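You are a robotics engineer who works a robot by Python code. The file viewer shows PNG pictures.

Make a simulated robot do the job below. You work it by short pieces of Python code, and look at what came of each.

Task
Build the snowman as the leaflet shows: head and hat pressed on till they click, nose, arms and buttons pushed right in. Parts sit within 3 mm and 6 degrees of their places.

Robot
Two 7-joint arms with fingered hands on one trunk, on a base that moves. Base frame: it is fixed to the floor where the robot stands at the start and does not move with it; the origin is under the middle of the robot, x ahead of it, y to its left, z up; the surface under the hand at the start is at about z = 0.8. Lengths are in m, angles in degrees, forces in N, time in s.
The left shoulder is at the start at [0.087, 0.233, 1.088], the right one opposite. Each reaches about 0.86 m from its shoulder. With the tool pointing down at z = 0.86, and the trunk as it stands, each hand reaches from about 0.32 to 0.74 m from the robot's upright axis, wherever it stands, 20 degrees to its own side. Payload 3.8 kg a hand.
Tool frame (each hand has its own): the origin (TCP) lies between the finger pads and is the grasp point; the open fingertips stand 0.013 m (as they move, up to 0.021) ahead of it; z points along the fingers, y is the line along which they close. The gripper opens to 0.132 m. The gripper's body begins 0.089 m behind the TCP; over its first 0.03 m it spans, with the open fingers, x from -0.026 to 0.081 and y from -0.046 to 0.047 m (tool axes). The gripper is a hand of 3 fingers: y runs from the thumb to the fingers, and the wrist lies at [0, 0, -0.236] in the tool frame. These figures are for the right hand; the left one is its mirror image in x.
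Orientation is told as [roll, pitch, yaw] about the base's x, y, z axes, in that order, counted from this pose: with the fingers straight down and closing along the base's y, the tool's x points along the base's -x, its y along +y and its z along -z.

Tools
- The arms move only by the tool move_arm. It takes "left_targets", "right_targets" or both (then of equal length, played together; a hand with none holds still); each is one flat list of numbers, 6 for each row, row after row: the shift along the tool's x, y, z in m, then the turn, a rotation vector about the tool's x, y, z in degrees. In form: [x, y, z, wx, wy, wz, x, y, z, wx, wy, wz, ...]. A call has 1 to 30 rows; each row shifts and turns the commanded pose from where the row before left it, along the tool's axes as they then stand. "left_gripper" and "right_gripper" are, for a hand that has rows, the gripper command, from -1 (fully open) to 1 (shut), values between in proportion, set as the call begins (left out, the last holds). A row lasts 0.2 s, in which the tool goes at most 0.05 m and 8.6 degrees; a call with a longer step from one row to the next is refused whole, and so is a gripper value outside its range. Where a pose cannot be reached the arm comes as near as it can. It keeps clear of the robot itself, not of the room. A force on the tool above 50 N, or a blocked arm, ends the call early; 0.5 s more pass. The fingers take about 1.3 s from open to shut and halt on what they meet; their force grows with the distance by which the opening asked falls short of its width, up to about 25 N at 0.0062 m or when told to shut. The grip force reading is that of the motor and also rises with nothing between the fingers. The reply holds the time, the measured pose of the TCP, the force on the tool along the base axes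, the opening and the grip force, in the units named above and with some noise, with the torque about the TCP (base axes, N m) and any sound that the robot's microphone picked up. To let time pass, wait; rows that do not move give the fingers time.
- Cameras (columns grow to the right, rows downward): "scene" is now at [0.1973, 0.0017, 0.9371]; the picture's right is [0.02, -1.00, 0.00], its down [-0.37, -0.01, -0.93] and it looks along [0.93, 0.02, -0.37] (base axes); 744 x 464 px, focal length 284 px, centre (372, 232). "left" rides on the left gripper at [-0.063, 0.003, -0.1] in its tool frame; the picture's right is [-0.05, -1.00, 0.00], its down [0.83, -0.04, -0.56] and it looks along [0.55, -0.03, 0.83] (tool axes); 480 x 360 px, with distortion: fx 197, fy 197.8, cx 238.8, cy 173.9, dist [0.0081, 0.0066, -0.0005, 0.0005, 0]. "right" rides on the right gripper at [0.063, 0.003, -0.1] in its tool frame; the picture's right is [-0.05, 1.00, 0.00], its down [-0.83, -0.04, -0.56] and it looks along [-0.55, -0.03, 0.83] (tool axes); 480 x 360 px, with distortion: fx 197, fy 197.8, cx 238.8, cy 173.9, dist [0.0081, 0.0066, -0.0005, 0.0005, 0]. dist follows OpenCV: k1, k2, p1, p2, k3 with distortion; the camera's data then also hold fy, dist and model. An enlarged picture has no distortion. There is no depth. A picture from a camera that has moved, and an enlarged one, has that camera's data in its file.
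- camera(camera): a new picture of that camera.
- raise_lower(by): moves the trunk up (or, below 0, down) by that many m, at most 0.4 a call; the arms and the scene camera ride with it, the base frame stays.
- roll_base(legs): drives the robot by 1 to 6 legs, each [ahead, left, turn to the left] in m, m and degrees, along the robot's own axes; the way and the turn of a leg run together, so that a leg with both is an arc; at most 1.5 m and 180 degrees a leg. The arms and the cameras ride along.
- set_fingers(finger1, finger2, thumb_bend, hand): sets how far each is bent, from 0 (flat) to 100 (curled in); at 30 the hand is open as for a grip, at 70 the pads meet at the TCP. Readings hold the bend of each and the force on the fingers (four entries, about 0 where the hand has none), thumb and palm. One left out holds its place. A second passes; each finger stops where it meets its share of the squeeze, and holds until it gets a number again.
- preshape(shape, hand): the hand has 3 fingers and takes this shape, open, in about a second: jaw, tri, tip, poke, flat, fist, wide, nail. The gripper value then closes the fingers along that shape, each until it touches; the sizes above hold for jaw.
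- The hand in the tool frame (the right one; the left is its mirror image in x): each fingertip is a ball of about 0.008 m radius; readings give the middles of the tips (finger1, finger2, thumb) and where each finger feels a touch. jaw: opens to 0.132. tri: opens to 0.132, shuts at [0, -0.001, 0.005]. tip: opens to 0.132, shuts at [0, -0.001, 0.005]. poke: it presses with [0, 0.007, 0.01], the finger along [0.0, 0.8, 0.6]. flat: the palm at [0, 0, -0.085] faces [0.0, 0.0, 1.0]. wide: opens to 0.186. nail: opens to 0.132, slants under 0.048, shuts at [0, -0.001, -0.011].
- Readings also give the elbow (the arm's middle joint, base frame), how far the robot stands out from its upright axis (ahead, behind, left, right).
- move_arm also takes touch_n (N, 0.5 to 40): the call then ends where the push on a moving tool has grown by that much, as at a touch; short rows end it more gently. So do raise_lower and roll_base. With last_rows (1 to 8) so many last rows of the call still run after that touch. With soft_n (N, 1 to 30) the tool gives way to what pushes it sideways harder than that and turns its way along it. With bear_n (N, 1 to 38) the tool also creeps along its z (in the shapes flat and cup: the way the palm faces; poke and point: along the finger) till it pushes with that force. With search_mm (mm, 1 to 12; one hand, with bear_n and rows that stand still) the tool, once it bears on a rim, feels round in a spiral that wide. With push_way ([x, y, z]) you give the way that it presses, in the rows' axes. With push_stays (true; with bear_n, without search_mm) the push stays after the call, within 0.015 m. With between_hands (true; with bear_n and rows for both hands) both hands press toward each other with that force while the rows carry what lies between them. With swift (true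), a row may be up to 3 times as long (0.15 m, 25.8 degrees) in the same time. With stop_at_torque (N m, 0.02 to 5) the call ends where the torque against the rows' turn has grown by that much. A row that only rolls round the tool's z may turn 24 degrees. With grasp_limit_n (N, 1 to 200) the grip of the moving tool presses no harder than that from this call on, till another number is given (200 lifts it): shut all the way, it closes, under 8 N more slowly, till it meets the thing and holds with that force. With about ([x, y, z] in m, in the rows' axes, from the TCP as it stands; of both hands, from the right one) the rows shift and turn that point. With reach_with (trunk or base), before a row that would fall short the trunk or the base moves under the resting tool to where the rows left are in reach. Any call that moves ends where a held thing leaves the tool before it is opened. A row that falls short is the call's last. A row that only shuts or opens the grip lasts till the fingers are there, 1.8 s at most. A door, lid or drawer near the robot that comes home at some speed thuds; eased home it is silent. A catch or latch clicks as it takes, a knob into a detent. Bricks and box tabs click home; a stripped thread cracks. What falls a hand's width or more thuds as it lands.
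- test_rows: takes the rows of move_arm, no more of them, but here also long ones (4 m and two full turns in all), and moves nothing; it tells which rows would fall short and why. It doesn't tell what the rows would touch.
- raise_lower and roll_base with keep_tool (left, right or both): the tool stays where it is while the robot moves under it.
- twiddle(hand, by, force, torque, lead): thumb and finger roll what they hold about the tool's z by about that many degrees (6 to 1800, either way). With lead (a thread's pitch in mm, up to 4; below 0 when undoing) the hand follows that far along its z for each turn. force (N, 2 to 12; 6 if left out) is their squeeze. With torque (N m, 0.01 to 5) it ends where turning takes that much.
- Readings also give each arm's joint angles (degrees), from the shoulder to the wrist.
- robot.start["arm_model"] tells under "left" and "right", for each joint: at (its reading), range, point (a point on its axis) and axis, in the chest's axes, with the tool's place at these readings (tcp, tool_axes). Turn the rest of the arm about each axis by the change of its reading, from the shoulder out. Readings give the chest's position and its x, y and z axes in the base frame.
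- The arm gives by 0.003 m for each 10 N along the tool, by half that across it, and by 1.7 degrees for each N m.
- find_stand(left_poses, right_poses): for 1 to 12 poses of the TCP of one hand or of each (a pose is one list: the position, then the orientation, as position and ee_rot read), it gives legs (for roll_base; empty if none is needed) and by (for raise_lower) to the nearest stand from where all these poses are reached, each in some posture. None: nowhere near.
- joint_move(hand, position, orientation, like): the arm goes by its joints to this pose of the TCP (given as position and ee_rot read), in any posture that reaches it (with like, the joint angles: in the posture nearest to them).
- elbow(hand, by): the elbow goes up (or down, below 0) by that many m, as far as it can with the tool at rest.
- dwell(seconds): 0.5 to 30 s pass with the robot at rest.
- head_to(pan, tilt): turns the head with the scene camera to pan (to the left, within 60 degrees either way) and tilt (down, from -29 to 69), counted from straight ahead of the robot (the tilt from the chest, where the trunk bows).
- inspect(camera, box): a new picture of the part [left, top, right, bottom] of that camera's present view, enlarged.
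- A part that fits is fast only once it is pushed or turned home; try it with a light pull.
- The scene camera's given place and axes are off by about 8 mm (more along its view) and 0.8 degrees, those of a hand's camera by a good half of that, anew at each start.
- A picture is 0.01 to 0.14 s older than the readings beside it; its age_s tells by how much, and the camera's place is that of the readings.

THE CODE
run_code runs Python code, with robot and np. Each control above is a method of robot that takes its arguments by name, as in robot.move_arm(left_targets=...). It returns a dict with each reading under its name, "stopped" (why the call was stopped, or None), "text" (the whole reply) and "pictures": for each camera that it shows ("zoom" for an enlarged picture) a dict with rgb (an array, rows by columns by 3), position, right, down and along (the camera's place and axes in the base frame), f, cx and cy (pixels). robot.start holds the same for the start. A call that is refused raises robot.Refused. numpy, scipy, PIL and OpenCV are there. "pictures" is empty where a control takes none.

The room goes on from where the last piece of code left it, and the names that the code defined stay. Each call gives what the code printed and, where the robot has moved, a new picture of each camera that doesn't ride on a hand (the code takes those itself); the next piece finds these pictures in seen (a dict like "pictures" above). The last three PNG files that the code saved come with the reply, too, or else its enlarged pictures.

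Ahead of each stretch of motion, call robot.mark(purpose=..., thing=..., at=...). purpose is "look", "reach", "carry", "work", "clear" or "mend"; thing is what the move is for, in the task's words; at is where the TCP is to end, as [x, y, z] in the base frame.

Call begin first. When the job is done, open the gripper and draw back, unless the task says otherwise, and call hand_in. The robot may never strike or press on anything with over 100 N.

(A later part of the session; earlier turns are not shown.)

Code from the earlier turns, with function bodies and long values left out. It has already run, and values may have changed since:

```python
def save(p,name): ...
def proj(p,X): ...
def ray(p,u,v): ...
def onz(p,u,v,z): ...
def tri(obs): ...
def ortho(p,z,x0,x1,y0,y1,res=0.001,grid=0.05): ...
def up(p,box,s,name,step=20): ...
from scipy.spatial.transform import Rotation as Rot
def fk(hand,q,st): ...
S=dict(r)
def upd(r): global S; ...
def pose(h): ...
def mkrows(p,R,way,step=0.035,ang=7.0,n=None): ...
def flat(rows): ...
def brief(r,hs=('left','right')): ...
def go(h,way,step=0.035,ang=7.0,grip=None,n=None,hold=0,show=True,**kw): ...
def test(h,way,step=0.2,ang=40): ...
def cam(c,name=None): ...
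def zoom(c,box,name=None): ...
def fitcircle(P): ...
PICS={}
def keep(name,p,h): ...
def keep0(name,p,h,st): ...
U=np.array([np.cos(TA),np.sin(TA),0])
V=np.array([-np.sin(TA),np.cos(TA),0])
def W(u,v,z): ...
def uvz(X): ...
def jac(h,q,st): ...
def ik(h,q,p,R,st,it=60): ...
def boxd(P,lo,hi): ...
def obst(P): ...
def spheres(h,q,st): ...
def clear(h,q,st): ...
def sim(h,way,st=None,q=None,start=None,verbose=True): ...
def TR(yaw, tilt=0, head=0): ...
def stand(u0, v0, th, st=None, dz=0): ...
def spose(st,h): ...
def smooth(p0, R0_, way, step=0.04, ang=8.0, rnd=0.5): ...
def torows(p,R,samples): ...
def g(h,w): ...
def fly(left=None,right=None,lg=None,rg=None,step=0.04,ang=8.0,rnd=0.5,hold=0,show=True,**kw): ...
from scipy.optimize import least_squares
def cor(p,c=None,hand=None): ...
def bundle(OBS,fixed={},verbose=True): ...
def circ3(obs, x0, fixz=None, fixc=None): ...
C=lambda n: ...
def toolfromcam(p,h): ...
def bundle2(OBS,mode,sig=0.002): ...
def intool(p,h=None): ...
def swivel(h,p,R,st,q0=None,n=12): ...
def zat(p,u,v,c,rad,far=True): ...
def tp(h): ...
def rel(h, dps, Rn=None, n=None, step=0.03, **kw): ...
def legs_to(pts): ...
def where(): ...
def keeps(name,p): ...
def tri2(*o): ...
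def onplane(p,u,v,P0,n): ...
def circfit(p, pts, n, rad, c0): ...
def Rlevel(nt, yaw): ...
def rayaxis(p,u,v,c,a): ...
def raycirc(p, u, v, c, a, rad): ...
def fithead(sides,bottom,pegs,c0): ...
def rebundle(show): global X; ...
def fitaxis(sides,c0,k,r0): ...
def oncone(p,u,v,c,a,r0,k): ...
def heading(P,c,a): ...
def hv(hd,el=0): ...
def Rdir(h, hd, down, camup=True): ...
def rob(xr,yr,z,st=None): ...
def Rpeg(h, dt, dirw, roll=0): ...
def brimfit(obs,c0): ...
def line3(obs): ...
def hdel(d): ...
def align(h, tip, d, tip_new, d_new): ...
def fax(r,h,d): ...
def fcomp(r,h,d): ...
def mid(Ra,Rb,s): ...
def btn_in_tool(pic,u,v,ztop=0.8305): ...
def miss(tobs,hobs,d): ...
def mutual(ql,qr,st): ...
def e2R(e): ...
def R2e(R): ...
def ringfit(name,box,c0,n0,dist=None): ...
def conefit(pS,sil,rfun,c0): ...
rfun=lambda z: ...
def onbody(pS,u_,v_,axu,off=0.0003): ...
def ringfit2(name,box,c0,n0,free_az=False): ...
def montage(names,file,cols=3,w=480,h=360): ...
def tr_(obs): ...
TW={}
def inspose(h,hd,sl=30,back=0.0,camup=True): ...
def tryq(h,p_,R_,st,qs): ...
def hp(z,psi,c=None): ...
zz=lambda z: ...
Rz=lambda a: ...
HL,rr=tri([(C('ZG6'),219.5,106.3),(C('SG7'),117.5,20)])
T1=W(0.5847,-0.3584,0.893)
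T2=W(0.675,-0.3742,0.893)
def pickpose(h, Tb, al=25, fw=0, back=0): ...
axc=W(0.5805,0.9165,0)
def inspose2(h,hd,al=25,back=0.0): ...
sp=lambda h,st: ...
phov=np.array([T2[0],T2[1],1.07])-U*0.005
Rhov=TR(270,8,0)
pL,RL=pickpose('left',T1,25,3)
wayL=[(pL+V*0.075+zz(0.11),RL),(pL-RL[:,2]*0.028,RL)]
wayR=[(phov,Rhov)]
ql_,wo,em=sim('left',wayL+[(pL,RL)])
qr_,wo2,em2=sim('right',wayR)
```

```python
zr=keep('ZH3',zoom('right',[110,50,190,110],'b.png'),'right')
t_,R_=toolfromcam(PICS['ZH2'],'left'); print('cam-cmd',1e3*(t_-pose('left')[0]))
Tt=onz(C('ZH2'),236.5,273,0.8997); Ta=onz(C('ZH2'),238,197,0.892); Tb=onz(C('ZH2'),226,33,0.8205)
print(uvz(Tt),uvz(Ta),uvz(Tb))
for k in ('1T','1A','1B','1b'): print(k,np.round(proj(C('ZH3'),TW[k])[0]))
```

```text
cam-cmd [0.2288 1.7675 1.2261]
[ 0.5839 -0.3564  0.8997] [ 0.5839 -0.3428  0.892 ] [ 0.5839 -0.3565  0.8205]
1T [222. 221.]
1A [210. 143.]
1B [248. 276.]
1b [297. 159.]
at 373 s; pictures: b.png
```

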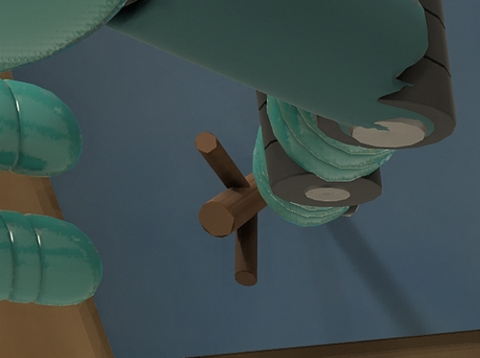

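```python
pt,Rt=pickpose('left',W(0.5839,-0.3564,0),25,3)
pl,Rl=pose('left'); d_=pt-t_; print(Rl.T@d_)
r=go('left',[(pl+d_,Rl)],step=0.012,hold=2,grip=g('left',0.022))
zl=keep('ZH4',zoom('left',[170,90,310,195],'a.png'),'left'); zr=keep('ZH5',zoom('right',[110,50,190,110],'b.png'),'right')
t_,R_=toolfromcam(PICS['ZH4'],'left'); print(1e3*R_.T@(pt-t_), S['left_fingertips'])
```

```text
[-0.0032  0.0004  0.0302]
t 374.0 stopped: None
left [0.6441, -0.2282, 0.8873] [-3.0, 25.1, 100.5] F [-0.3, -0.5, -0.2] T [0.0, 0.0, 0.02] w 0.0203 gf 0.0 q [96.4, -4.3, -79.5, 27.6, -75.2, 59.3, 48.3] elb [0.3772, 0.0388, 1.1495]
extra {'left_mean force': [0.2, 0.33, 0.04], 'right_mean force': [0.1, -0.16, 0.1], "left joints allow a turn about the tool's z of": [220.0, -120.0], 'stops so far': 1}
[-1.1636 -0.874  -1.7122] [[-0.0125, 0.0185, 0.0066], [0.0122, 0.0181, 0.005], [0.0003, -0.0201, 0.0037]]
at 374 s; pictures: scene, a.png, b.png
```

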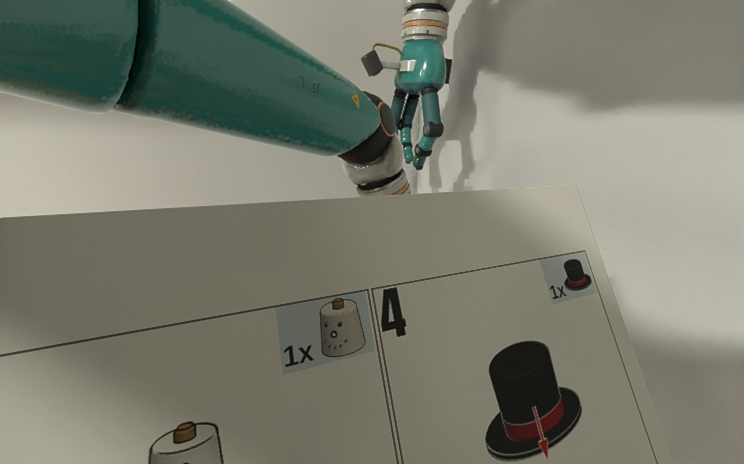

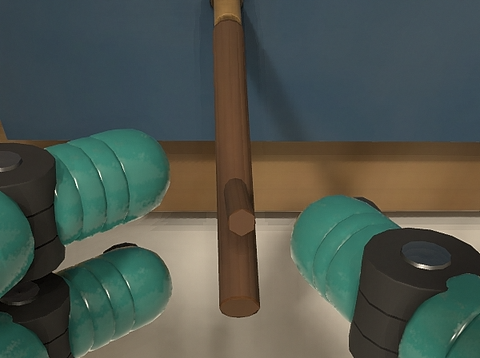

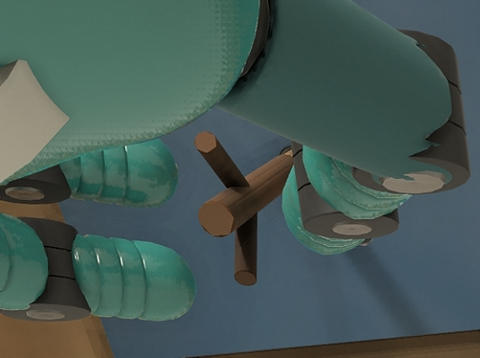

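```python
Tt=onz(C('ZH4'),239,305,0.8997); Ta=onz(C('ZH4'),242,221,0.892); print(uvz(Tt),uvz(Ta))
def forkrep(h,t_,R_,Tt):
    for nm,ft in zip(('f1','f2','th'),S[h+'_fingertips']):
        P_=t_+R_@np.array([ft[0],0,ft[2]]); a_=(P_-Tt)@V; b_=P_[2]
        sg=np.sign(a_); s_=abs(a_)*np.sin(np.radians(35))+(b_-0.874)*np.cos(np.radians(35)); off=abs(a_)*np.cos(np.radians(35))-(b_-0.874)*np.sin(np.radians(35))
        print(nm,'a %.1f b %.4f u %.1f | along prong %.1f (of 22) off %.1f'%(1e3*a_,b_,1e3*(P_-Tt)@U,1e3*s_,1e3*off))
forkrep('left',t_,R_,Tt)
```

```text
[ 0.5829 -0.3564  0.8997] [ 0.583  -0.3437  0.892 ]
f1 a 6.3 b 0.8773 u 0.5 | along prong 6.3 (of 22) off 3.3
f2 a -15.4 b 0.8892 u -0.1 | along prong 21.3 (of 22) off 3.9
th a -4.1 b 0.8853 u 0.1 | along prong 11.6 (of 22) off -3.2
at 374 s; pictures: none, as the robot has not moved
```

```python
pl,Rl=pose('left')
dd=Rl.T@(V*0.0012+zz(0.001))
r=upd(robot.move_arm(left_targets=[float(dd[0]),float(dd[1]),float(dd[2]),0,0,0]))
r=upd(robot.move_arm(left_targets=[0]*6,left_gripper=1,grasp_limit_n=10))
r=upd(robot.dwell(seconds=0.7)); brief(r,('left',)); print(S['left_fingertips'],S['left_finger forces'])
zl=keep('ZH6',zoom('left',[170,75,310,195],'a.png'),'left'); zr=keep('ZH7',zoom('right',[110,50,190,110],'b.png'),'right')
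```

```text
t 376.6 stopped: None
left [0.6438, -0.228, 0.8891] [-3.0, 25.1, 100.6] F [-0.2, -0.5, -0.2] T [-0.01, -0.03, 0.01] w 0.0005 gf 10.3 q [96.4, -3.5, -79.7, 29.3, -75.4, 59.1, 49.3] elb [0.3758, 0.047, 1.1494]
extra {'left_mean force': [0.23, -0.35, -0.16], 'left_touch': [[-0.0086, 0.0037, 0.0048], [0.0112, 0.0016, 0.0048], [0.0002, -0.0019, 0.004]], 'right_mean force': [-0.21, 0.11, -0.14], 'stops so far': 1}
[[-0.0115, 0.0083, 0.0059], [0.0122, 0.0071, 0.0049], [-0.0001, -0.0092, 0.0035]] [5.5, 3.8, 0.0, 0.0, 9.2, 0.1]
at 377 s; pictures: scene, a.png, b.png
```

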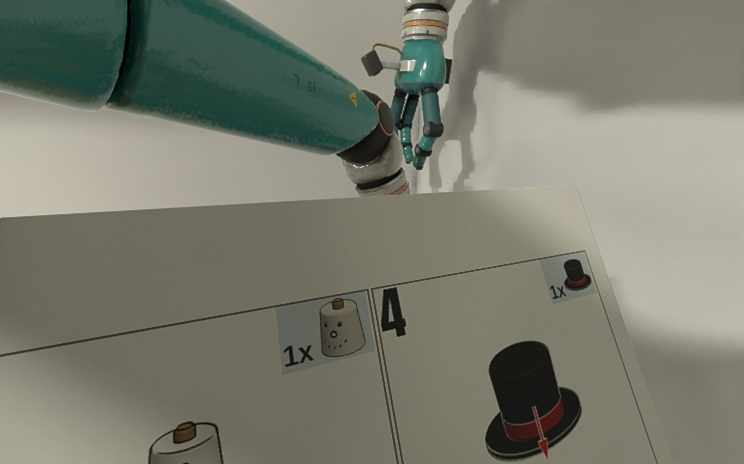

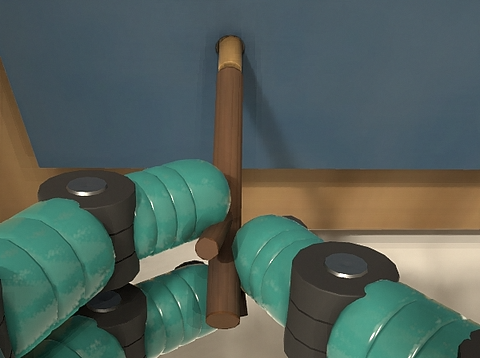

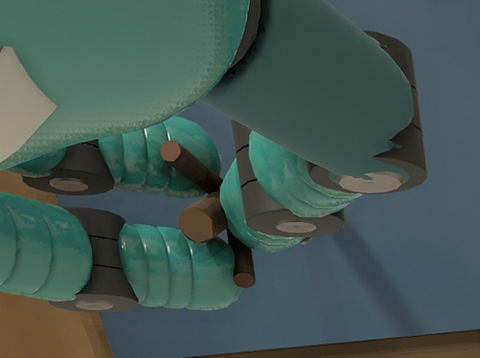

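```python
robot.mark(purpose='carry',thing='first twig arm',at=[float(a) for a in HL+hv(94,30)*0.06])
r=rel('left',[zz(0.016),zz(0.02)],step=0.008,hold=1); print(S['left_fingertips'],S['left_finger forces'])
zl=keep('ZH8',zoom('left',[170,60,310,195],'a.png'),'left'); zr=keep('ZH9',zoom('right',[90,40,190,115],'b.png'),'right')
```

```text
t 378.0 stopped: None
left [0.6449, -0.2288, 0.9232] [-3.0, 25.1, 100.6] F [-1.3, 0.6, 0.0] T [-0.02, 0.01, 0.0] w 0.0 gf 6.9 q [99.5, -1.0, -78.9, 32.6, -74.7, 61.4, 51.7] elb [0.3826, 0.0537, 1.1673]
extra {'left_touch': [[-0.0074, 0.0046, 0.0039], [0.0115, 0.0008, 0.0052], [-0.0001, -0.0024, 0.0033]], "left joints allow a turn about the tool's z of": [220.0, -120.0], 'stops so far': 1}
[[-0.0115, 0.0083, 0.0059], [0.0122, 0.0071, 0.0049], [-0.0001, -0.0092, 0.0035]] [5.2, 2.5, 0.0, 0.0, 7.3, 0.0]
at 378 s; pictures: scene, a.png, b.png
```

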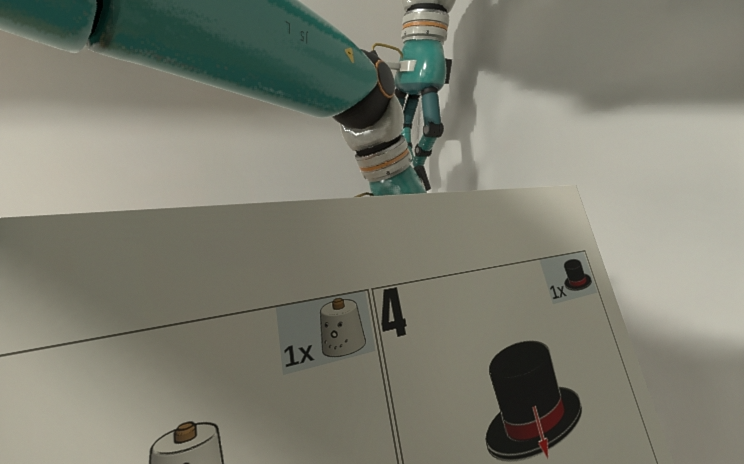

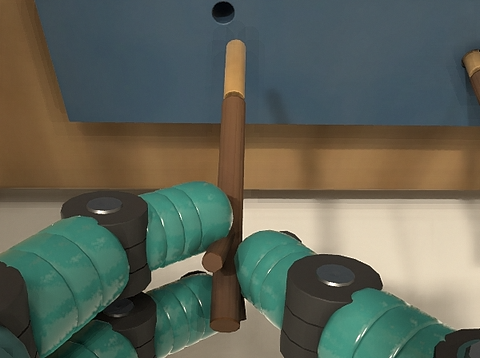

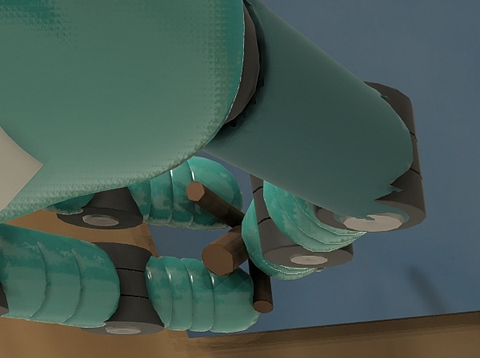

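```python
th=where()[2]; pl,Rl=pose('left'); pr,Rr=pose('right')
Rride=TR(92+th,22,272+th); pride=rob(0.44,0.15,1.08)
wayL=[(pl+V*0.08+zz(0.11)-U*0.01,Rl),(pride,Rride)]
pR,RR=pickpose('right',T2,10,2)
ql_,wo,em=sim('left',wayL)
wayR=[(pR-RR[:,2]*0.028+zz(0.06),mid(Rr,RR,0.8)),(pR-RR[:,2]*0.028,RR)]
qr_,wo2,em2=sim('right',wayR+[(pR,RR)])
rowsL=torows(pl,Rl,smooth(pl,Rl,wayL,0.04,8,0.45)); rowsR=torows(pr,Rr,smooth(pr,Rr,wayR,0.03,8,0.45))
nW=max(4,len(rowsL)-len(rowsR)); rowsR=[[0]*6]*nW+rowsR+[[0]*6]; rowsL=rowsL+[[0]*6]*(len(rowsR)-len(rowsL)); print(len(rowsL),nW)
st=stand(0.02,0.82,10); print('elbow at stand',uvz(jac('left',ql_,st)[0][3]))
if em<0.002 and em2<0.002:
    robot.mark(purpose='reach',thing='second twig arm',at=[float(a) for a in pR])
    r=upd(robot.move_arm(left_targets=flat(rowsL),right_targets=flat(rowsR))); brief(r)
    zr=keep('ZJ1',zoom('right',[170,60,310,175],'a.png'),'right'); zl=keep('ZJ2',zoom('left',[170,60,310,195],'b.png'),'left')
    for k in ('2T','2A','2B','2b'): print(k,np.round(proj(C('ZJ1'),TW[k])[0]))
```

```text
q [105.  23. -77.  65. -73.  66.  65.] err 0.0000 elbow uvz [0.421 0.085 1.241]
  q [ 97.  72. -71. 106. -63.  75.  56.] err 0.0000 elbow uvz [0.333 0.343 1.273]
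  clear {'leaflet': (0.068, 'upper'), 'shelf': (0.026, 'fore')} emax 0.0000
  q [112.  -5. 120.  50.  74.  80. 156.] err 0.0000 elbow uvz [ 0.379 -0.237  1.226]
  q [105.  -6. 120.  46.  73.  76. 159.] err 0.0000 elbow uvz [ 0.382 -0.243  1.191]
  q [102.  -5. 120.  44.  74.  74. 160.] err 0.0000 elbow uvz [ 0.384 -0.251  1.175]
  clear {'leaflet': (0.058, 'upper'), 'rwall': (0.044, 'wrist'), 'bwall': (0.069, 'palm')} emax 0.0000
13 6
elbow at stand [0.1806 1.3223 1.2733]
t 381.0 stopped: None
left [0.4918, 0.1202, 1.0833] [-0.2, 22.0, 100.2] F [-0.6, -0.5, 0.3] T [0.01, -0.03, 0.01] w 0.0001 gf 7.1 q [98.4, 72.8, -72.8, 106.2, -62.7, 74.4, 55.9] elb [0.2526, 0.4044, 1.2771]
right [0.7362, -0.2205, 0.918] [2.2, -10.2, -78.1] F [-0.1, -0.2, 0.5] T [0.0, -0.02, -0.01] w 0.0324 gf 0.1 q [105.0, -6.4, 118.5, 46.4, 74.6, 76.0, 159.0] elb [0.4246, -0.1566, 1.1871]
extra {'left_touch': [[-0.0071, 0.0035, 0.0043], [0.0101, 0.0016, 0.0065], [0.0006, -0.0016, 0.004]], "left joints allow a turn about the tool's z of": [230.0, -120.0], "right joints allow a turn about the tool's z of": [10.0, -330.0], 'stops so far': 1}
2T [235. 278.]
2A [229. 203.]
2B [234. 298.]
2b [221. 115.]
at 381 s; pictures: scene, a.png, b.png
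```

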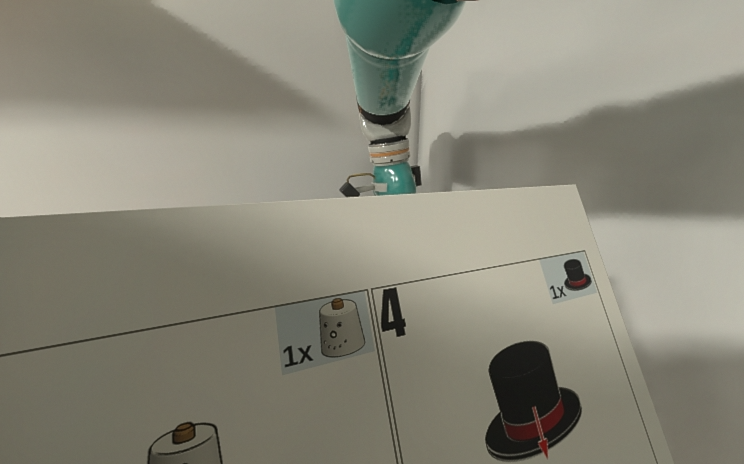

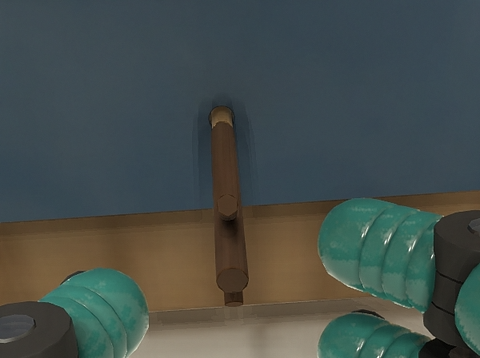

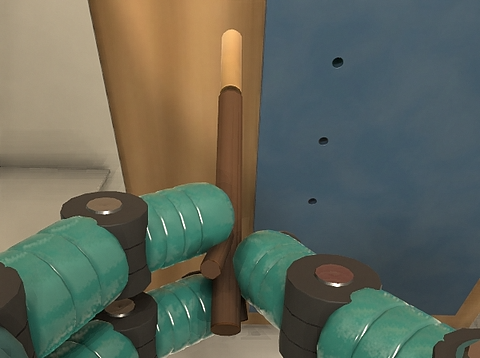

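```python
t_,R_=toolfromcam(PICS['ZJ1'],'right')
Tt=onz(C('ZJ1'),232,280,0.8997); Ta=onz(C('ZJ1'),227,205,0.892); Tb=onz(C('ZJ1'),221,118,0.8205); print(uvz(Tt),uvz(Ta),uvz(Tb))
pt,Rt=pickpose('right',Tt,10,2); pt=pt+zz(0.003)
pr,Rr=pose('right'); d_=pt-t_; print(Rr.T@d_)
r=go('right',[(pr+d_,Rr)],step=0.012,hold=2,grip=g('right',0.022))
zr=keep('ZJ3',zoom('right',[170,75,310,195],'a.png'),'right'); zl=keep('ZJ4',zoom('left',[170,60,310,195],'b.png'),'left')
t_,R_=toolfromcam(PICS['ZJ3'],'right'); forkrep('right',t_,R_,Tt); print(S['left_finger forces'],S['left_grip_force'])
```

```text
[ 0.6746 -0.375   0.8997] [ 0.6747 -0.3618  0.892 ] [ 0.6747 -0.3748  0.8205]
[-0.0001 -0.0022  0.0252]
t 382.2 stopped: None
right [0.7349, -0.2245, 0.894] [2.2, -10.2, -78.1] F [-0.1, 0.5, 0.7] T [-0.03, 0.04, -0.02] w 0.022 gf 0.1 q [102.7, -6.5, 118.6, 46.1, 75.4, 73.8, 158.9] elb [0.4251, -0.1592, 1.1741]
extra {'left_mean force': [0.43, -0.03, -0.01], 'left_touch': [[-0.0075, 0.0036, 0.0039], [0.0111, 0.0014, 0.0064], [0.0003, -0.0022, 0.0043]], 'right_mean force': [0.13, 0.06, -0.04], "right joints allow a turn about the tool's z of": [10.0, -330.0], 'stops so far': 1}
f1 a 13.2 b 0.8874 u -1.2 | along prong 18.5 (of 22) off 3.2
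f2 a -10.2 b 0.8910 u -1.2 | along prong 19.8 (of 22) off -1.4
th a 0.9 b 0.8910 u -1.3 | along prong 14.5 (of 22) off -9.1
[4.9, 2.4, 0.0, 0.0, 6.9, 0.0] 7.3
at 382 s; pictures: scene, a.png, b.png
```

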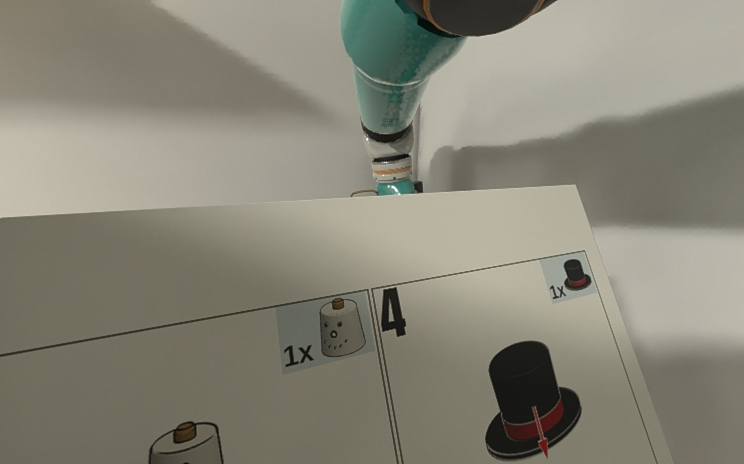

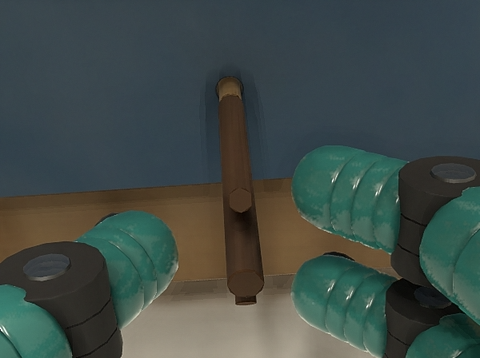

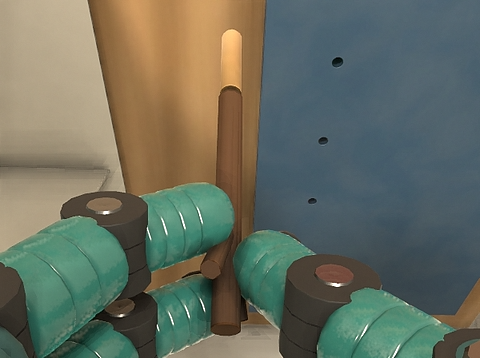

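```python
Tt=onz(C('ZJ3'),245,284,0.8997); Ta=onz(C('ZJ3'),240,199,0.892); Tb=onz(C('ZJ3'),230,87,0.8205); print(uvz(Tt),uvz(Ta),uvz(Tb))
forkrep('right',t_,R_,Tt)
cc_=t_+R_@np.array([0,-0.0005,0.0048]); want=np.array([Tt[0],Tt[1],0.8888])-V*0.0005
dd=pose('right')[1].T@(want-cc_); print(dd)
if np.linalg.norm(dd)<0.004:
    r=upd(robot.move_arm(right_targets=[float(dd[0]),float(dd[1]),float(dd[2]),0,0,0]))
    t_,R_=tp('right'); forkrep('right',t_,R_,Tt)
```

```text
[ 0.6737 -0.3736  0.8997] [ 0.6738 -0.3599  0.892 ] [ 0.6741 -0.3725  0.8205]
f1 a 11.8 b 0.8874 u -0.3 | along prong 17.7 (of 22) off 2.0
f2 a -11.6 b 0.8910 u -0.3 | along prong 20.6 (of 22) off -0.3
th a -0.5 b 0.8910 u -0.4 | along prong 14.3 (of 22) off -9.3
[-0.0001  0.0008  0.0009]
f1 a 11.3 b 0.8831 u 1.1 | along prong 14.0 (of 22) off 4.1
f2 a -12.0 b 0.8882 u 1.1 | along prong 18.5 (of 22) off 1.7
th a -1.0 b 0.8882 u 1.0 | along prong 12.2 (of 22) off -7.3
at 383 s; pictures: scene
```

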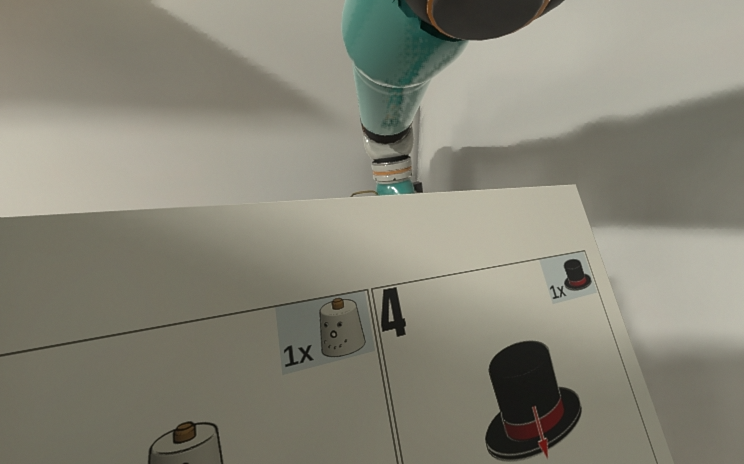

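```python
zr=keep('ZJ5',zoom('right',[170,75,310,195],'a.png'),'right')
t_,R_=toolfromcam(PICS['ZJ5'],'right'); print(np.round(proj(C('ZJ5'),np.array([Tt,Ta,Tb])),1)); forkrep('right',t_,R_,Tt); print(S['right_fingertips'])
```

```text
[[238.  293.6]
 [232.6 207. ]
 [225.3  91. ]]
f1 a 11.3 b 0.8831 u 1.1 | along prong 14.0 (of 22) off 4.1
f2 a -12.0 b 0.8882 u 1.1 | along prong 18.5 (of 22) off 1.7
th a -1.0 b 0.8882 u 1.0 | along prong 12.2 (of 22) off -7.3
[[0.0125, 0.0186, 0.0063], [-0.0114, 0.019, 0.0055], [-0.0005, -0.02, 0.0035]]
at 383 s; pictures: a.png
```

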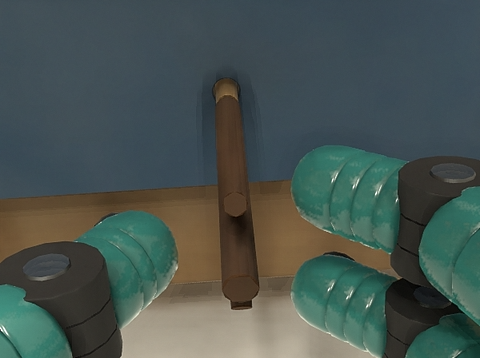

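```python
r=upd(robot.move_arm(right_targets=[0]*6,right_gripper=1,grasp_limit_n=10))
r=upd(robot.dwell(seconds=0.6)); brief(r,('right',)); print(S['right_fingertips'],S['right_finger forces'])
zr=keep('ZJ6',zoom('right',[170,75,310,195],'a.png'),'right')
if S['right_finger forces'][4]>2:
    robot.mark(purpose='carry',thing='second twig arm',at=[float(a) for a in axc+hv(274.3)*0.1+zz(0.927)])
    r=rel('right',[zz(0.016),zz(0.02)],step=0.008,hold=1); print(S['right_fingertips'],S['right_finger forces'])
    zr=keep('ZJ7',zoom('right',[170,75,310,195],'b.png'),'right')
```

```text
t 384.9 stopped: None
right [0.7374, -0.2243, 0.8927] [2.2, -10.2, -78.1] F [-0.2, -0.5, 0.2] T [-0.01, 0.01, -0.01] w 0.0019 gf 9.8 q [102.5, -6.3, 118.5, 45.5, 75.3, 73.8, 159.2] elb [0.4239, -0.1588, 1.1746]
extra {'left_mean force': [-0.36, 0.41, 0.13], 'left_touch': [[-0.0075, 0.0038, 0.0037], [0.0112, 0.0013, 0.0045], [-0.0005, -0.0024, 0.004]], 'right_mean force': [0.33, 0.02, -0.36], 'right_touch': [[0.0095, 0.002, 0.0041], [-0.011, 0.0014, 0.0045], [0.0005, -0.0038, 0.0037]], 'stops so far': 1}
[[0.0121, 0.0071, 0.0053], [-0.0125, 0.0065, 0.0045], [0.0009, -0.0093, 0.0041]] [4.8, 4.2, 0.0, 0.0, 8.9, 0.0]
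t 386.2 stopped: None
right [0.7347, -0.2238, 0.9277] [2.3, -10.2, -78.1] F [0.1, -0.3, 0.7] T [0.01, 0.03, 0.02] w 0.0019 gf 10.1 q [105.9, -6.4, 117.8, 47.7, 75.1, 76.9, 157.7] elb [0.4235, -0.1542, 1.194]
extra {'left_touch': [[-0.0077, 0.0042, 0.0039], [0.0106, 0.0008, 0.006], [0.0001, -0.0016, 0.0037]], 'right_touch': [[0.0099, 0.0019, 0.004], [-0.0112, 0.0024, 0.005], [0.0008, -0.004, 0.004]], "right joints allow a turn about the tool's z of": [10.0, -330.0], 'stops so far': 1}
[[0.0121, 0.0071, 0.0053], [-0.0125, 0.0065, 0.0045], [0.0009, -0.0093, 0.0041]] [4.8, 4.2, 0.0, 0.0, 9.0, 0.0]
at 386 s; pictures: scene, a.png, b.png
```

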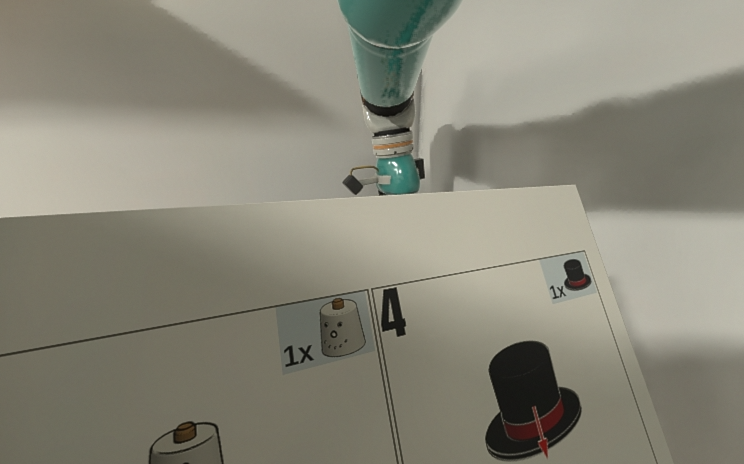

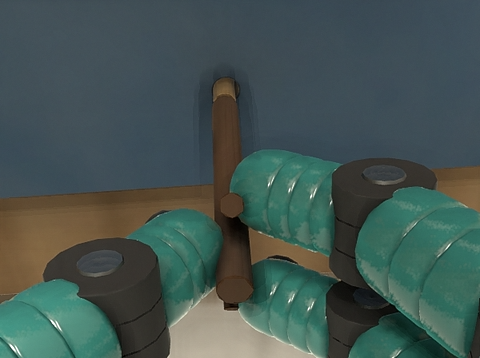

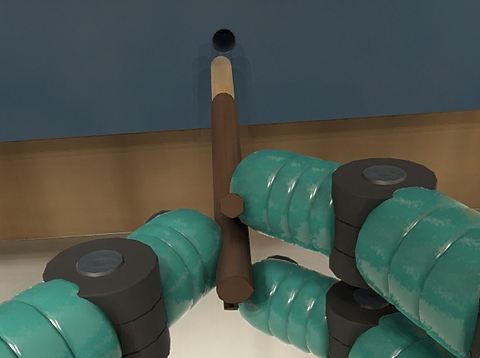

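```python
th=where()[2]; pr,Rr=pose('right')
RrR=Rot.from_rotvec(-hv(90+th)*np.radians(11)).as_matrix()@TR(272+th,10,92+th); prR=rob(0.50,-0.20,1.06)
wayR=[(pr+zz(0.09)-U*0.04+V*0.02,mid(Rr,RrR,0.4)),(prR,RrR)]
qr_,wo,em=sim('right',wayR)
s0=dict(S); ql_=np.array(S['left_joint angles']); okk=em<0.002
for stn in [(0.02,0.08,-3),(0.015,0.3,-3),(0.015,0.55,-3),(0.018,0.7,4),(0.02,0.82,10)]:
    st=stand(*stn); a_={k:round(v[0],3) for k,v in clear('right',qr_,st).items() if v[0]<0.08}; b_={k:round(v[0],3) for k,v in clear('left',ql_,st).items() if v[0]<0.08}
    print(stn,a_,b_,mutual(ql_,qr_,st)); okk&=all(v>0.02 for v in list(a_.values())+list(b_.values()))
print(okk,RrR[:,2]@U)
```

```text
q [121. -12. 122.  72.  80.  82. 143.] err 0.0000 elbow uvz [ 0.353 -0.186  1.257]
  q [134. -17. 127. 102.  88.  87. 123.] err 0.0000 elbow uvz [ 0.311 -0.144  1.303]
  clear {'rwall': (0.038, 'fore')} emax 0.0000
(0.02, 0.08, -3) {} {'shelf': 0.066} (np.float64(0.208), 'wrist', 'upper')
(0.015, 0.3, -3) {} {'shelf': 0.071} (np.float64(0.208), 'wrist', 'upper')
(0.015, 0.55, -3) {'shelf': 0.078} {'shelf': 0.071} (np.float64(0.208), 'wrist', 'upper')
(0.018, 0.7, 4) {'shelf': 0.047} {} (np.float64(0.208), 'wrist', 'upper')
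(0.02, 0.82, 10) {'shelf': 0.027} {} (np.float64(0.208), 'wrist', 'upper')
True 0.19306257135503715
at 386 s; pictures: none, as the robot has not moved
```

```python
r=fly(right=wayR,step=0.035)
if not r['stopped']:
    r=upd(robot.roll_base(legs=legs_to([(0.02,0.08,-3),(0.015,0.55,-3),(0.02,0.82,10)]))); brief(r); print(where())
    print(S['left_finger forces'],S['right_finger forces'])
    zl=keep('ZK1',zoom('left',[170,60,310,195],'a.png'),'left'); zr=keep('ZK2',zoom('right',[170,75,310,195],'b.png'),'right')
```

```text
t 388.0 stopped: None
right [0.6023, -0.2182, 1.0611] [11.3, 9.5, -78.2] F [-0.3, 0.4, 0.3] T [-0.02, 0.0, -0.01] w 0.0019 gf 10.3 q [135.0, -16.3, 128.0, 101.5, 87.0, 86.3, 123.6] elb [0.3306, -0.0769, 1.3093]
extra {'left_touch': [[-0.0062, 0.0049, 0.005], [0.0106, 0.0003, 0.0055], [0.0002, -0.0019, 0.0034]], 'right_touch': [[0.0094, 0.0019, 0.0038], [-0.0113, 0.0019, 0.0052], [0.0006, -0.0042, 0.0046]], "right joints allow a turn about the tool's z of": [40.0, -290.0], 'stops so far': 1}
t 397.0 stopped: None
left [0.1965, 1.0946, 1.0823] [-0.2, 21.8, 114.0] F [-0.6, -0.4, 0.8] T [0.01, 0.01, 0.01] w 0.0 gf 6.6 q [98.2, 72.6, -72.9, 106.1, -62.7, 74.3, 55.9] elb [-0.1024, 1.3126, 1.2788]
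right [0.3863, 0.7925, 1.0626] [11.1, 9.5, -64.3] F [-0.3, -0.3, 0.4] T [0.0, 0.02, 0.02] w 0.0015 gf 9.9 q [134.9, -16.2, 127.9, 101.2, 86.7, 86.4, 123.8] elb [0.0885, 0.8636, 1.3078]
extra {'left_touch': [[-0.0071, 0.0044, 0.0035], [0.0107, 0.001, 0.0058], [0.0003, -0.0016, 0.0043]], 'right_touch': [[0.0093, 0.003, 0.004], [-0.0109, 0.0012, 0.0046], [0.0, -0.0029, 0.0044]], 'stops so far': 1}
[ 0.0099  0.8093 10.1   ]
[4.5, 1.9, 0.0, 0.1, 6.1, 0.0] [4.8, 4.5, 0.1, 0.0, 9.2, 0.0]
at 397 s; pictures: scene, a.png, b.png
```

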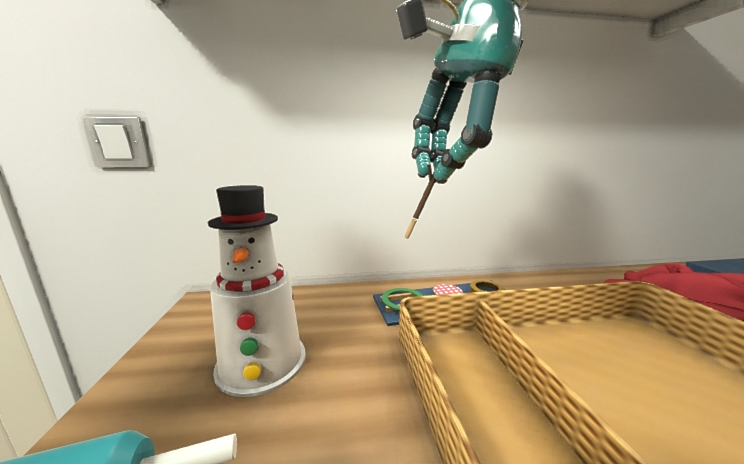

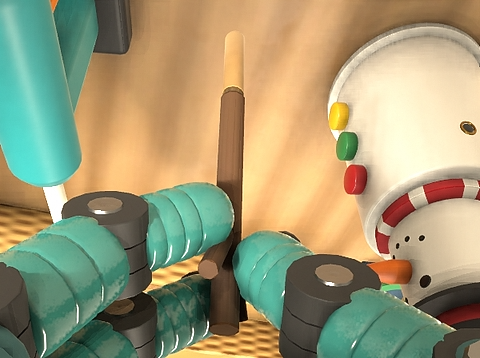

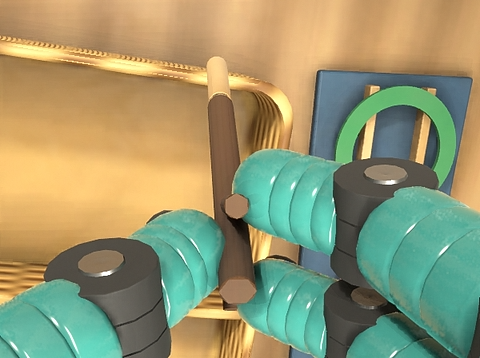

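```python
zs=keeps('SK1',zoom('scene',[350,150,500,244],'a.png'))
zs=keeps('SK2',zoom('scene',[180,265,330,359],'b.png'))
up(PICS['ZK1'],(170,10,300,350),3,'c.png')
axc=W(0.5805,0.9165,0); HR=axc+hv(274.3)*0.048+zz(0.8955)
print(proj(C('SK2'),HR),proj(C('SK2'),HL),proj(C('ZK1'),HL))
```

```text
[[558.0637 158.6388]] [[166.696  197.6477]] [[467.3387 128.9147]]
at 397 s; pictures: a.png, b.png, c.png
```

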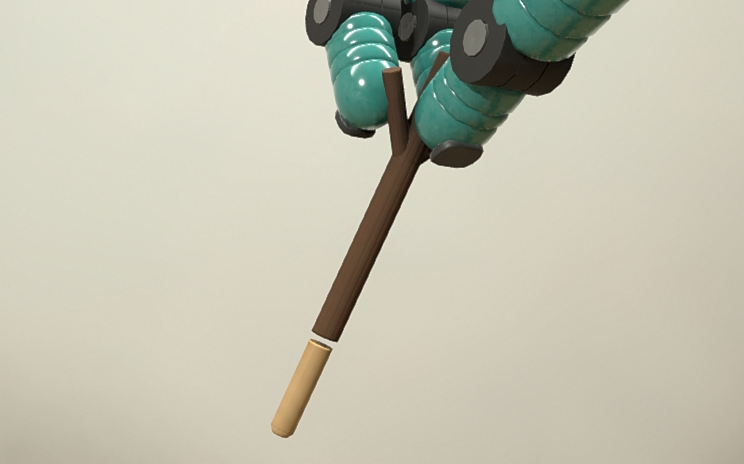

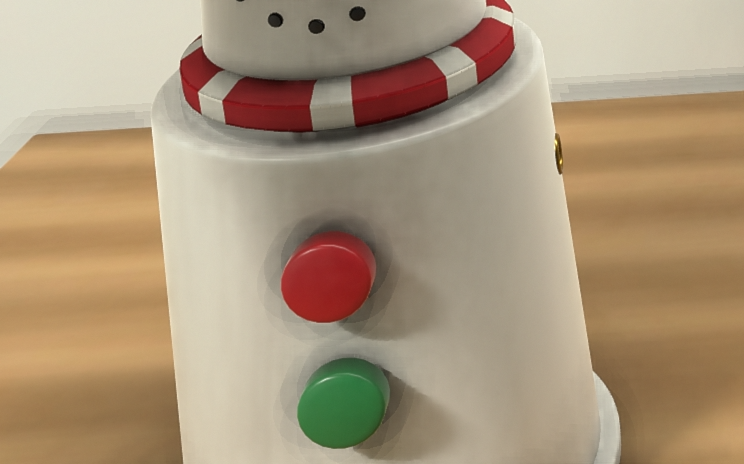

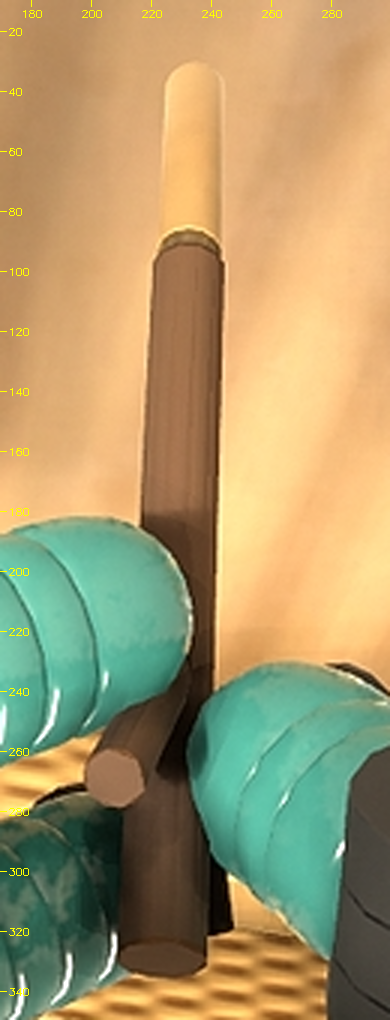

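```python
tipR,r1=tri([(C('SK1'),281,433),(C('ZK2'),217,62)]); colR,r2=tri([(C('SK1'),326,334),(C('ZK2'),220,102)]); aR_,r3=tri([(C('SK1'),392,70),(C('ZK2'),236,206)])
print(r1,r2,r3); dR=(tipR-colR); print('peg+gap',np.linalg.norm(dR)); dR/=np.linalg.norm(dR); print('A along',(tipR-aR_)@dR, np.linalg.norm(np.cross(tipR-aR_,dR)))
def twigfit(obs,h,LT=0.0965,LC=0.023,x0=None,pr=True):
    # twig frame: origin at peg tip, z toward the fork, x toward prong A
    M={'tip':[0,0,0],'col':[0,0,LC],'top':[0,0,LT],'A':[0.0127,0,LT-0.0077],'B':[-0.0127,0,LT-0.0077]}
    t_,R_=toolfromcam(PICS[[o[0] for o in obs if PICS[o[0]]['hand']==h][0]],h); sx=1 if h=='right' else -1
    Rb_=R_@np.array([[sx,0,0],[0,-sx,0],[0,0,-1]]).T
    def pose_(a): Q=Rb_@Rot.from_rotvec(a[3:]).as_matrix(); return t_+R_@a[:3]-Q@np.array([0,0,LT-0.012]),Q
    def res(a):
        p_,Q=pose_(a); out=[]
        for n,k,u_,v_ in obs:
            P_=p_+Q@np.array(M[k]); pc=C(n); d_=ray(pc,u_,v_); out+=list(np.cross(d_,P_-pc['position'])*1e3)
        return np.array(out)
    s=least_squares(res,[0,0,0.005,0,0,0],x_scale=[.001]*3+[.02]*3); p_,Q=pose_(s.x)
    if pr: print('rms %.2f'%np.sqrt(np.mean(s.fun**2)),'grip pt',np.round(s.x[:3]*1e3,1),'rot',np.round(np.degrees(s.x[3:]),1),'tip in tool',np.round(R_.T@(p_-t_),4),'dir',hdel(-Q[:,2]))
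    return p_,Q,t_,R_
obsR=[('SK1','tip',281,433),('ZK2','tip',217,62),('SK1','col',326,334),('ZK2','col',220,102),('SK1','A',392,70),('ZK2','A',236,206),('ZK2','top',238,292)]
LC_=np.linalg.norm(tipR-colR); LT_=(tipR-aR_)@dR+0.0077
fR=twigfit(obsR,'right',LT_,LC_)
obsL=[('ZK1','tip',234.5,35),('ZK1','col',232,97),('ZK1','A',208,268.5),('ZK1','top',224,328.5),('ZK1','B',240,316)]
fL=twigfit(obsL,'left',LT_,LC_)
```

```text
[0.0004 0.0004] [0.0002 0.0002] [0.0008 0.0008]
peg+gap 0.026074843657322603
A along 0.08660538223615284 0.01069795369375987
rms 0.38 grip pt [ 2.5 -1.1  3.1] rot [  3.6 -11.3  -5.5] tip in tool [ 0.0188 -0.0054  0.0837] dir [ 82.6 -67.6]
rms 0.19 grip pt [1.1 2.4 1.6] rot [ -5.  -30.4  17.3] tip in tool [-0.0409  0.0021  0.0724] dir [ 99.1 -81.2]
at 397 s; pictures: none, as the robot has not moved
```

```python
def twigtarget(h,fit,H,hd,gap,roll=0,sl=30):
    p_,Q,t_,R_=fit; zt=hv(hd,sl); xt=hv(hd+180,90-sl); xt=Rot.from_rotvec(zt*np.radians(roll)).as_matrix()@xt
    Qn=np.array([xt,np.cross(zt,xt),zt]).T; D_=Qn@Q.T; pc,Rc=pose(h)
    return pc+(H+zt*gap+D_@(t_-p_)-t_),D_@Rc
for rl in (0,-10,10):
    pT,RT=twigtarget('left',fL,HL,94.3,0.018,rl); pE,_=twigtarget('left',fL,HL,94.3,-0.026,rl)
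    pl,Rl=pose('left'); wayL=[(pT+hv(110)*0.03+zz(0.06),mid(Rl,RT,0.8)),(pT,RT),(pE,RT)]
    print(rl,uvz(pT),hdel(RT[:,2])); sim('left',wayL); print(test('left',wayL)[:400])
pT,RT=twigtarget('right',fR,HR,274.3,0.018); pE,_=twigtarget('right',fR,HR,274.3,-0.026)
pr,Rr=pose('right'); wayR=[(pT+hv(274)*0.03+zz(0.04),mid(Rr,RT,0.8)),(pT,RT),(pE,RT)]
print(uvz(pT),hdel(RT[:,2])); sim('right',wayR); print(test('right',wayR)[:400])
```

```text
0 [0.5664 1.0509 0.9458] [291.9 -58. ]
  q [ 97.  59. -90.  69. -47.  65. 149.] err 0.0002 elbow uvz [0.233 1.264 1.247]
  q [ 104.   53. -113.   72.  -31.   47.  172.] err 0.0000 elbow uvz [0.253 1.235 1.264]
  q [ 105.   48. -118.   73.  -26.   41.  172.] err 0.0000 elbow uvz [0.271 1.21  1.264]
  clear {'shelf': (0.076, 'fore')} emax 0.0002
every row is in reach
left fingertips at the last pose, as now bent (base frame): [[0.356, 1.098, 0.927], [0.356, 1.12, 0.916], [0.34, 1.107, 0.918]]
-10 [0.5663 1.0512 0.9453] [299.1 -54.9]
  q [ 95.  62. -88.  74. -47.  59. 142.] err 0.0000 elbow uvz [0.219 1.279 1.243]
  q [  96.   58. -100.   78.  -45.   43.  172.] err 0.0000 elbow uvz [0.235 1.264 1.24 ]
  q [ 100.   53. -108.   79.  -40.   36.  172.] err 0.0000 elbow uvz [0.255 1.238 1.246]
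  clear {} emax 0.0000
every row is in reach
left fingertips at the last pose, as now bent (base frame): [[0.355, 1.098, 0.927], [0.357, 1.119, 0.917], [0.341, 1.108, 0.916]]
10 [0.5666 1.0507 0.9462] [282.8 -60. ]
  q [ 98.  55. -91.  63. -46.  71. 154.] err 0.0002 elbow uvz [0.248 1.247 1.248]
  q [ 109.   47. -125.   64.  -16.   53.  172.] err 0.0001 elbow uvz [0.272 1.202 1.278]
  q [ 109.   41. -128.   65.  -12.   48.  172.] err 0.0002 elbow uvz [0.286 1.178 1.273]
  clear {'shelf': (0.063, 'fore')} emax 0.0002
every row is in reach
left fingertips at the last pose, as now bent (base frame): [[0.358, 1.099, 0.927], [0.354, 1.12, 0.915], [0.34, 1.106, 0.92]]
[0.5912 0.7793 0.9465] [ 88.9 -41. ]
  q [121.   1. 141.  83. 102.  92. 126.] err 0.0000 elbow uvz [0.354 0.744 1.278]
  q [116.   2. 147.  80. 107.  92. 125.] err 0.0000 elbow uvz [0.365 0.735 1.25 ]
  q [114.  -3. 147.  78. 112.  89. 127.] err 0.0000 elbow uvz [0.355 0.756 1.231]
  clear {'shelf': (0.027, 'fore')} emax 0.0001
every row is in reach
right fingertips at the last pose, as now bent (base frame): [[0.409, 0.936, 0.931], [0.414, 0.921, 0.913], [0.395, 0.923, 0.921]]
at 397 s; pictures: scene
```

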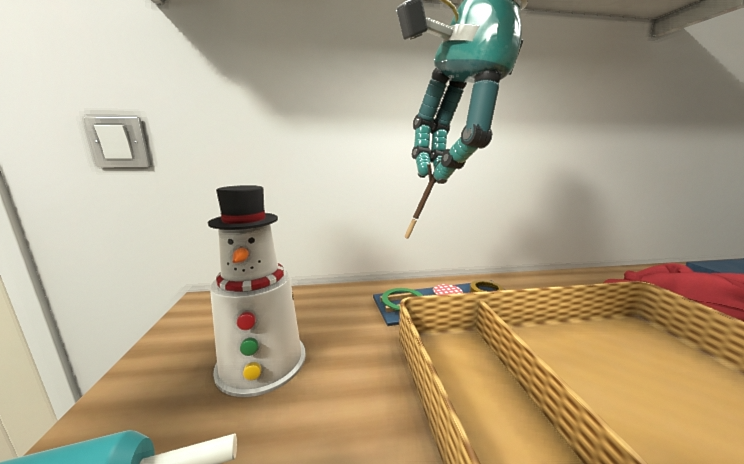

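```python
pTL,RTL=twigtarget('left',fL,HL,94.3,0.018,0); pTR,RTR=twigtarget('right',fR,HR,274.3,0.018)
pl,Rl=pose('left'); pr,Rr=pose('right')
wayL=[(pTL+hv(105)*0.035+zz(0.06),mid(Rl,RTL,0.8)),(pTL,RTL)]; wayR=[(pTR+hv(274)*0.03+zz(0.04),mid(Rr,RTR,0.8)),(pTR,RTR)]
mins=[]
for h,way,ft in (('left',wayL,fL),('right',wayR,fR)):
    tt=ft[3].T@(ft[0]-ft[2]); P_=np.array([p_+R_@tt for p_,R_ in smooth(*pose(h),way,0.01,2,0.45)])
    rad=np.linalg.norm(P_[:,:2]-axc[:2],axis=1); mins.append(rad.min()); print(h,rad.min(),P_[:,2].min(),np.round(uvz(P_[::6]),3).tolist())
if min(mins)>0.06:
    robot.mark(purpose='carry',thing='twig arms',at=[float(a) for a in pTL])
    r=fly(left=wayL,right=wayR,step=0.03,ang=6,hold=2,rnd=0.45)
    print(S['left_finger forces'],S['right_finger forces'])
    zl=keep('ZK3',zoom('left',[150,30,330,195],'a.png'),'left'); zr=keep('ZK4',zoom('right',[150,50,330,195],'b.png'),'right')
```

```text
left 0.0634909021369531 0.9035501217261653 [[0.416, 1.04, 0.999], [0.42, 1.041, 0.993], [0.426, 1.041, 0.987], [0.432, 1.039, 0.982], [0.441, 1.036, 0.978], [0.451, 1.032, 0.974], [0.463, 1.029, 0.971], [0.476, 1.025, 0.968], [0.492, 1.021, 0.964], [0.509, 1.017, 0.959], [0.526, 1.013, 0.953], [0.544, 1.007, 0.945], [0.559, 0.997, 0.929], [0.571, 0.983, 0.909]]
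right 0.062309146417551614 0.9050569335608731 [[0.547, 0.732, 0.982], [0.562, 0.766, 0.962], [0.577, 0.8, 0.944], [0.586, 0.837, 0.92]]
t 403.2 stopped: None
left [0.3345, 1.1479, 0.9458] [17.6, -27.4, -91.0] F [0.1, 0.5, 0.2] T [0.01, -0.06, 0.01] w 0.0 gf 6.8 q [102.8, 53.2, -110.9, 71.5, -32.2, 47.4, 172.8] elb [-0.0092, 1.2664, 1.26]
right [0.4142, 0.8886, 0.948] [10.0, 48.0, -65.9] F [-0.3, 0.0, 0.0] T [-0.02, 0.07, 0.03] w 0.0018 gf 10.2 q [111.9, -3.8, 137.5, 80.4, 115.3, 98.3, 127.1] elb [0.1905, 0.812, 1.2248]
extra {'left_mean force': [-0.1, -0.47, -0.21], 'left_touch': [[-0.0079, 0.004, 0.004], [0.0104, 0.0002, 0.006], [0.0012, -0.0022, 0.0042]], 'right_mean force': [0.14, -0.08, 0.06], 'right_touch': [[0.0094, 0.0031, 0.0045], [-0.0116, 0.0022, 0.0051], [-0.0001, -0.0035, 0.0033]], "left joints allow a turn about the tool's z of": [360.0, -20.0], "right joints allow a turn about the tool's z of": [40.0, -310.0], 'stops so far': 1}
[4.3, 2.1, 0.0, 0.1, 6.1, 0.0] [5.2, 3.9, 0.1, 0.1, 9.2, 0.0]
at 403 s; pictures: scene, a.png, b.png
```

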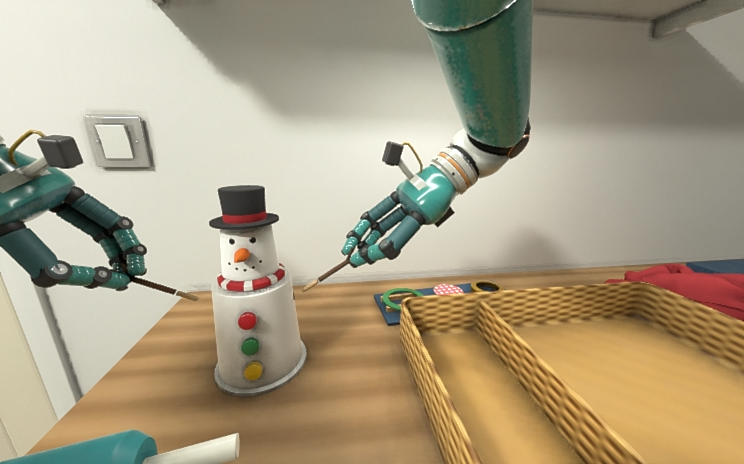

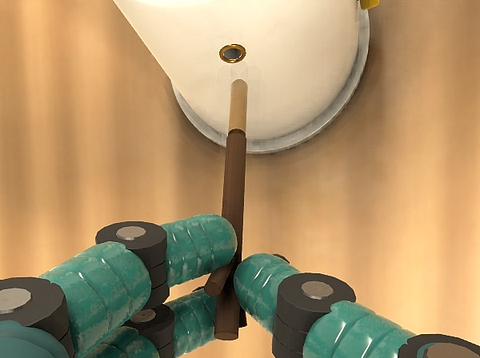

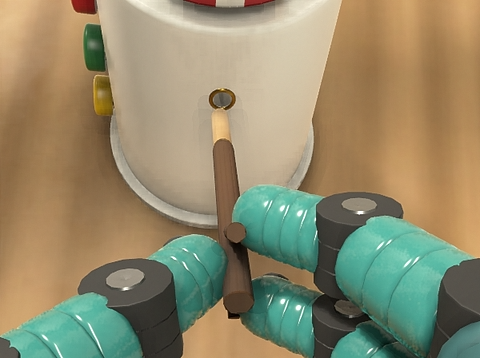

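```python
zs=keeps('SK5',zoom('scene',[115,255,235,330],'a.png'))
zl=keep('ZK6',zoom('left',[205,43,275,103],'b.png'),'left')
up(PICS['ZK3'],(180,30,290,350),3,'c.png')
print(proj(C('SK5'),HL),proj(C('ZK6'),HL))
```

```text
[[616.6362 308.3291]] [[217.7987  81.5599]]
at 403 s; pictures: a.png, b.png, c.png
```

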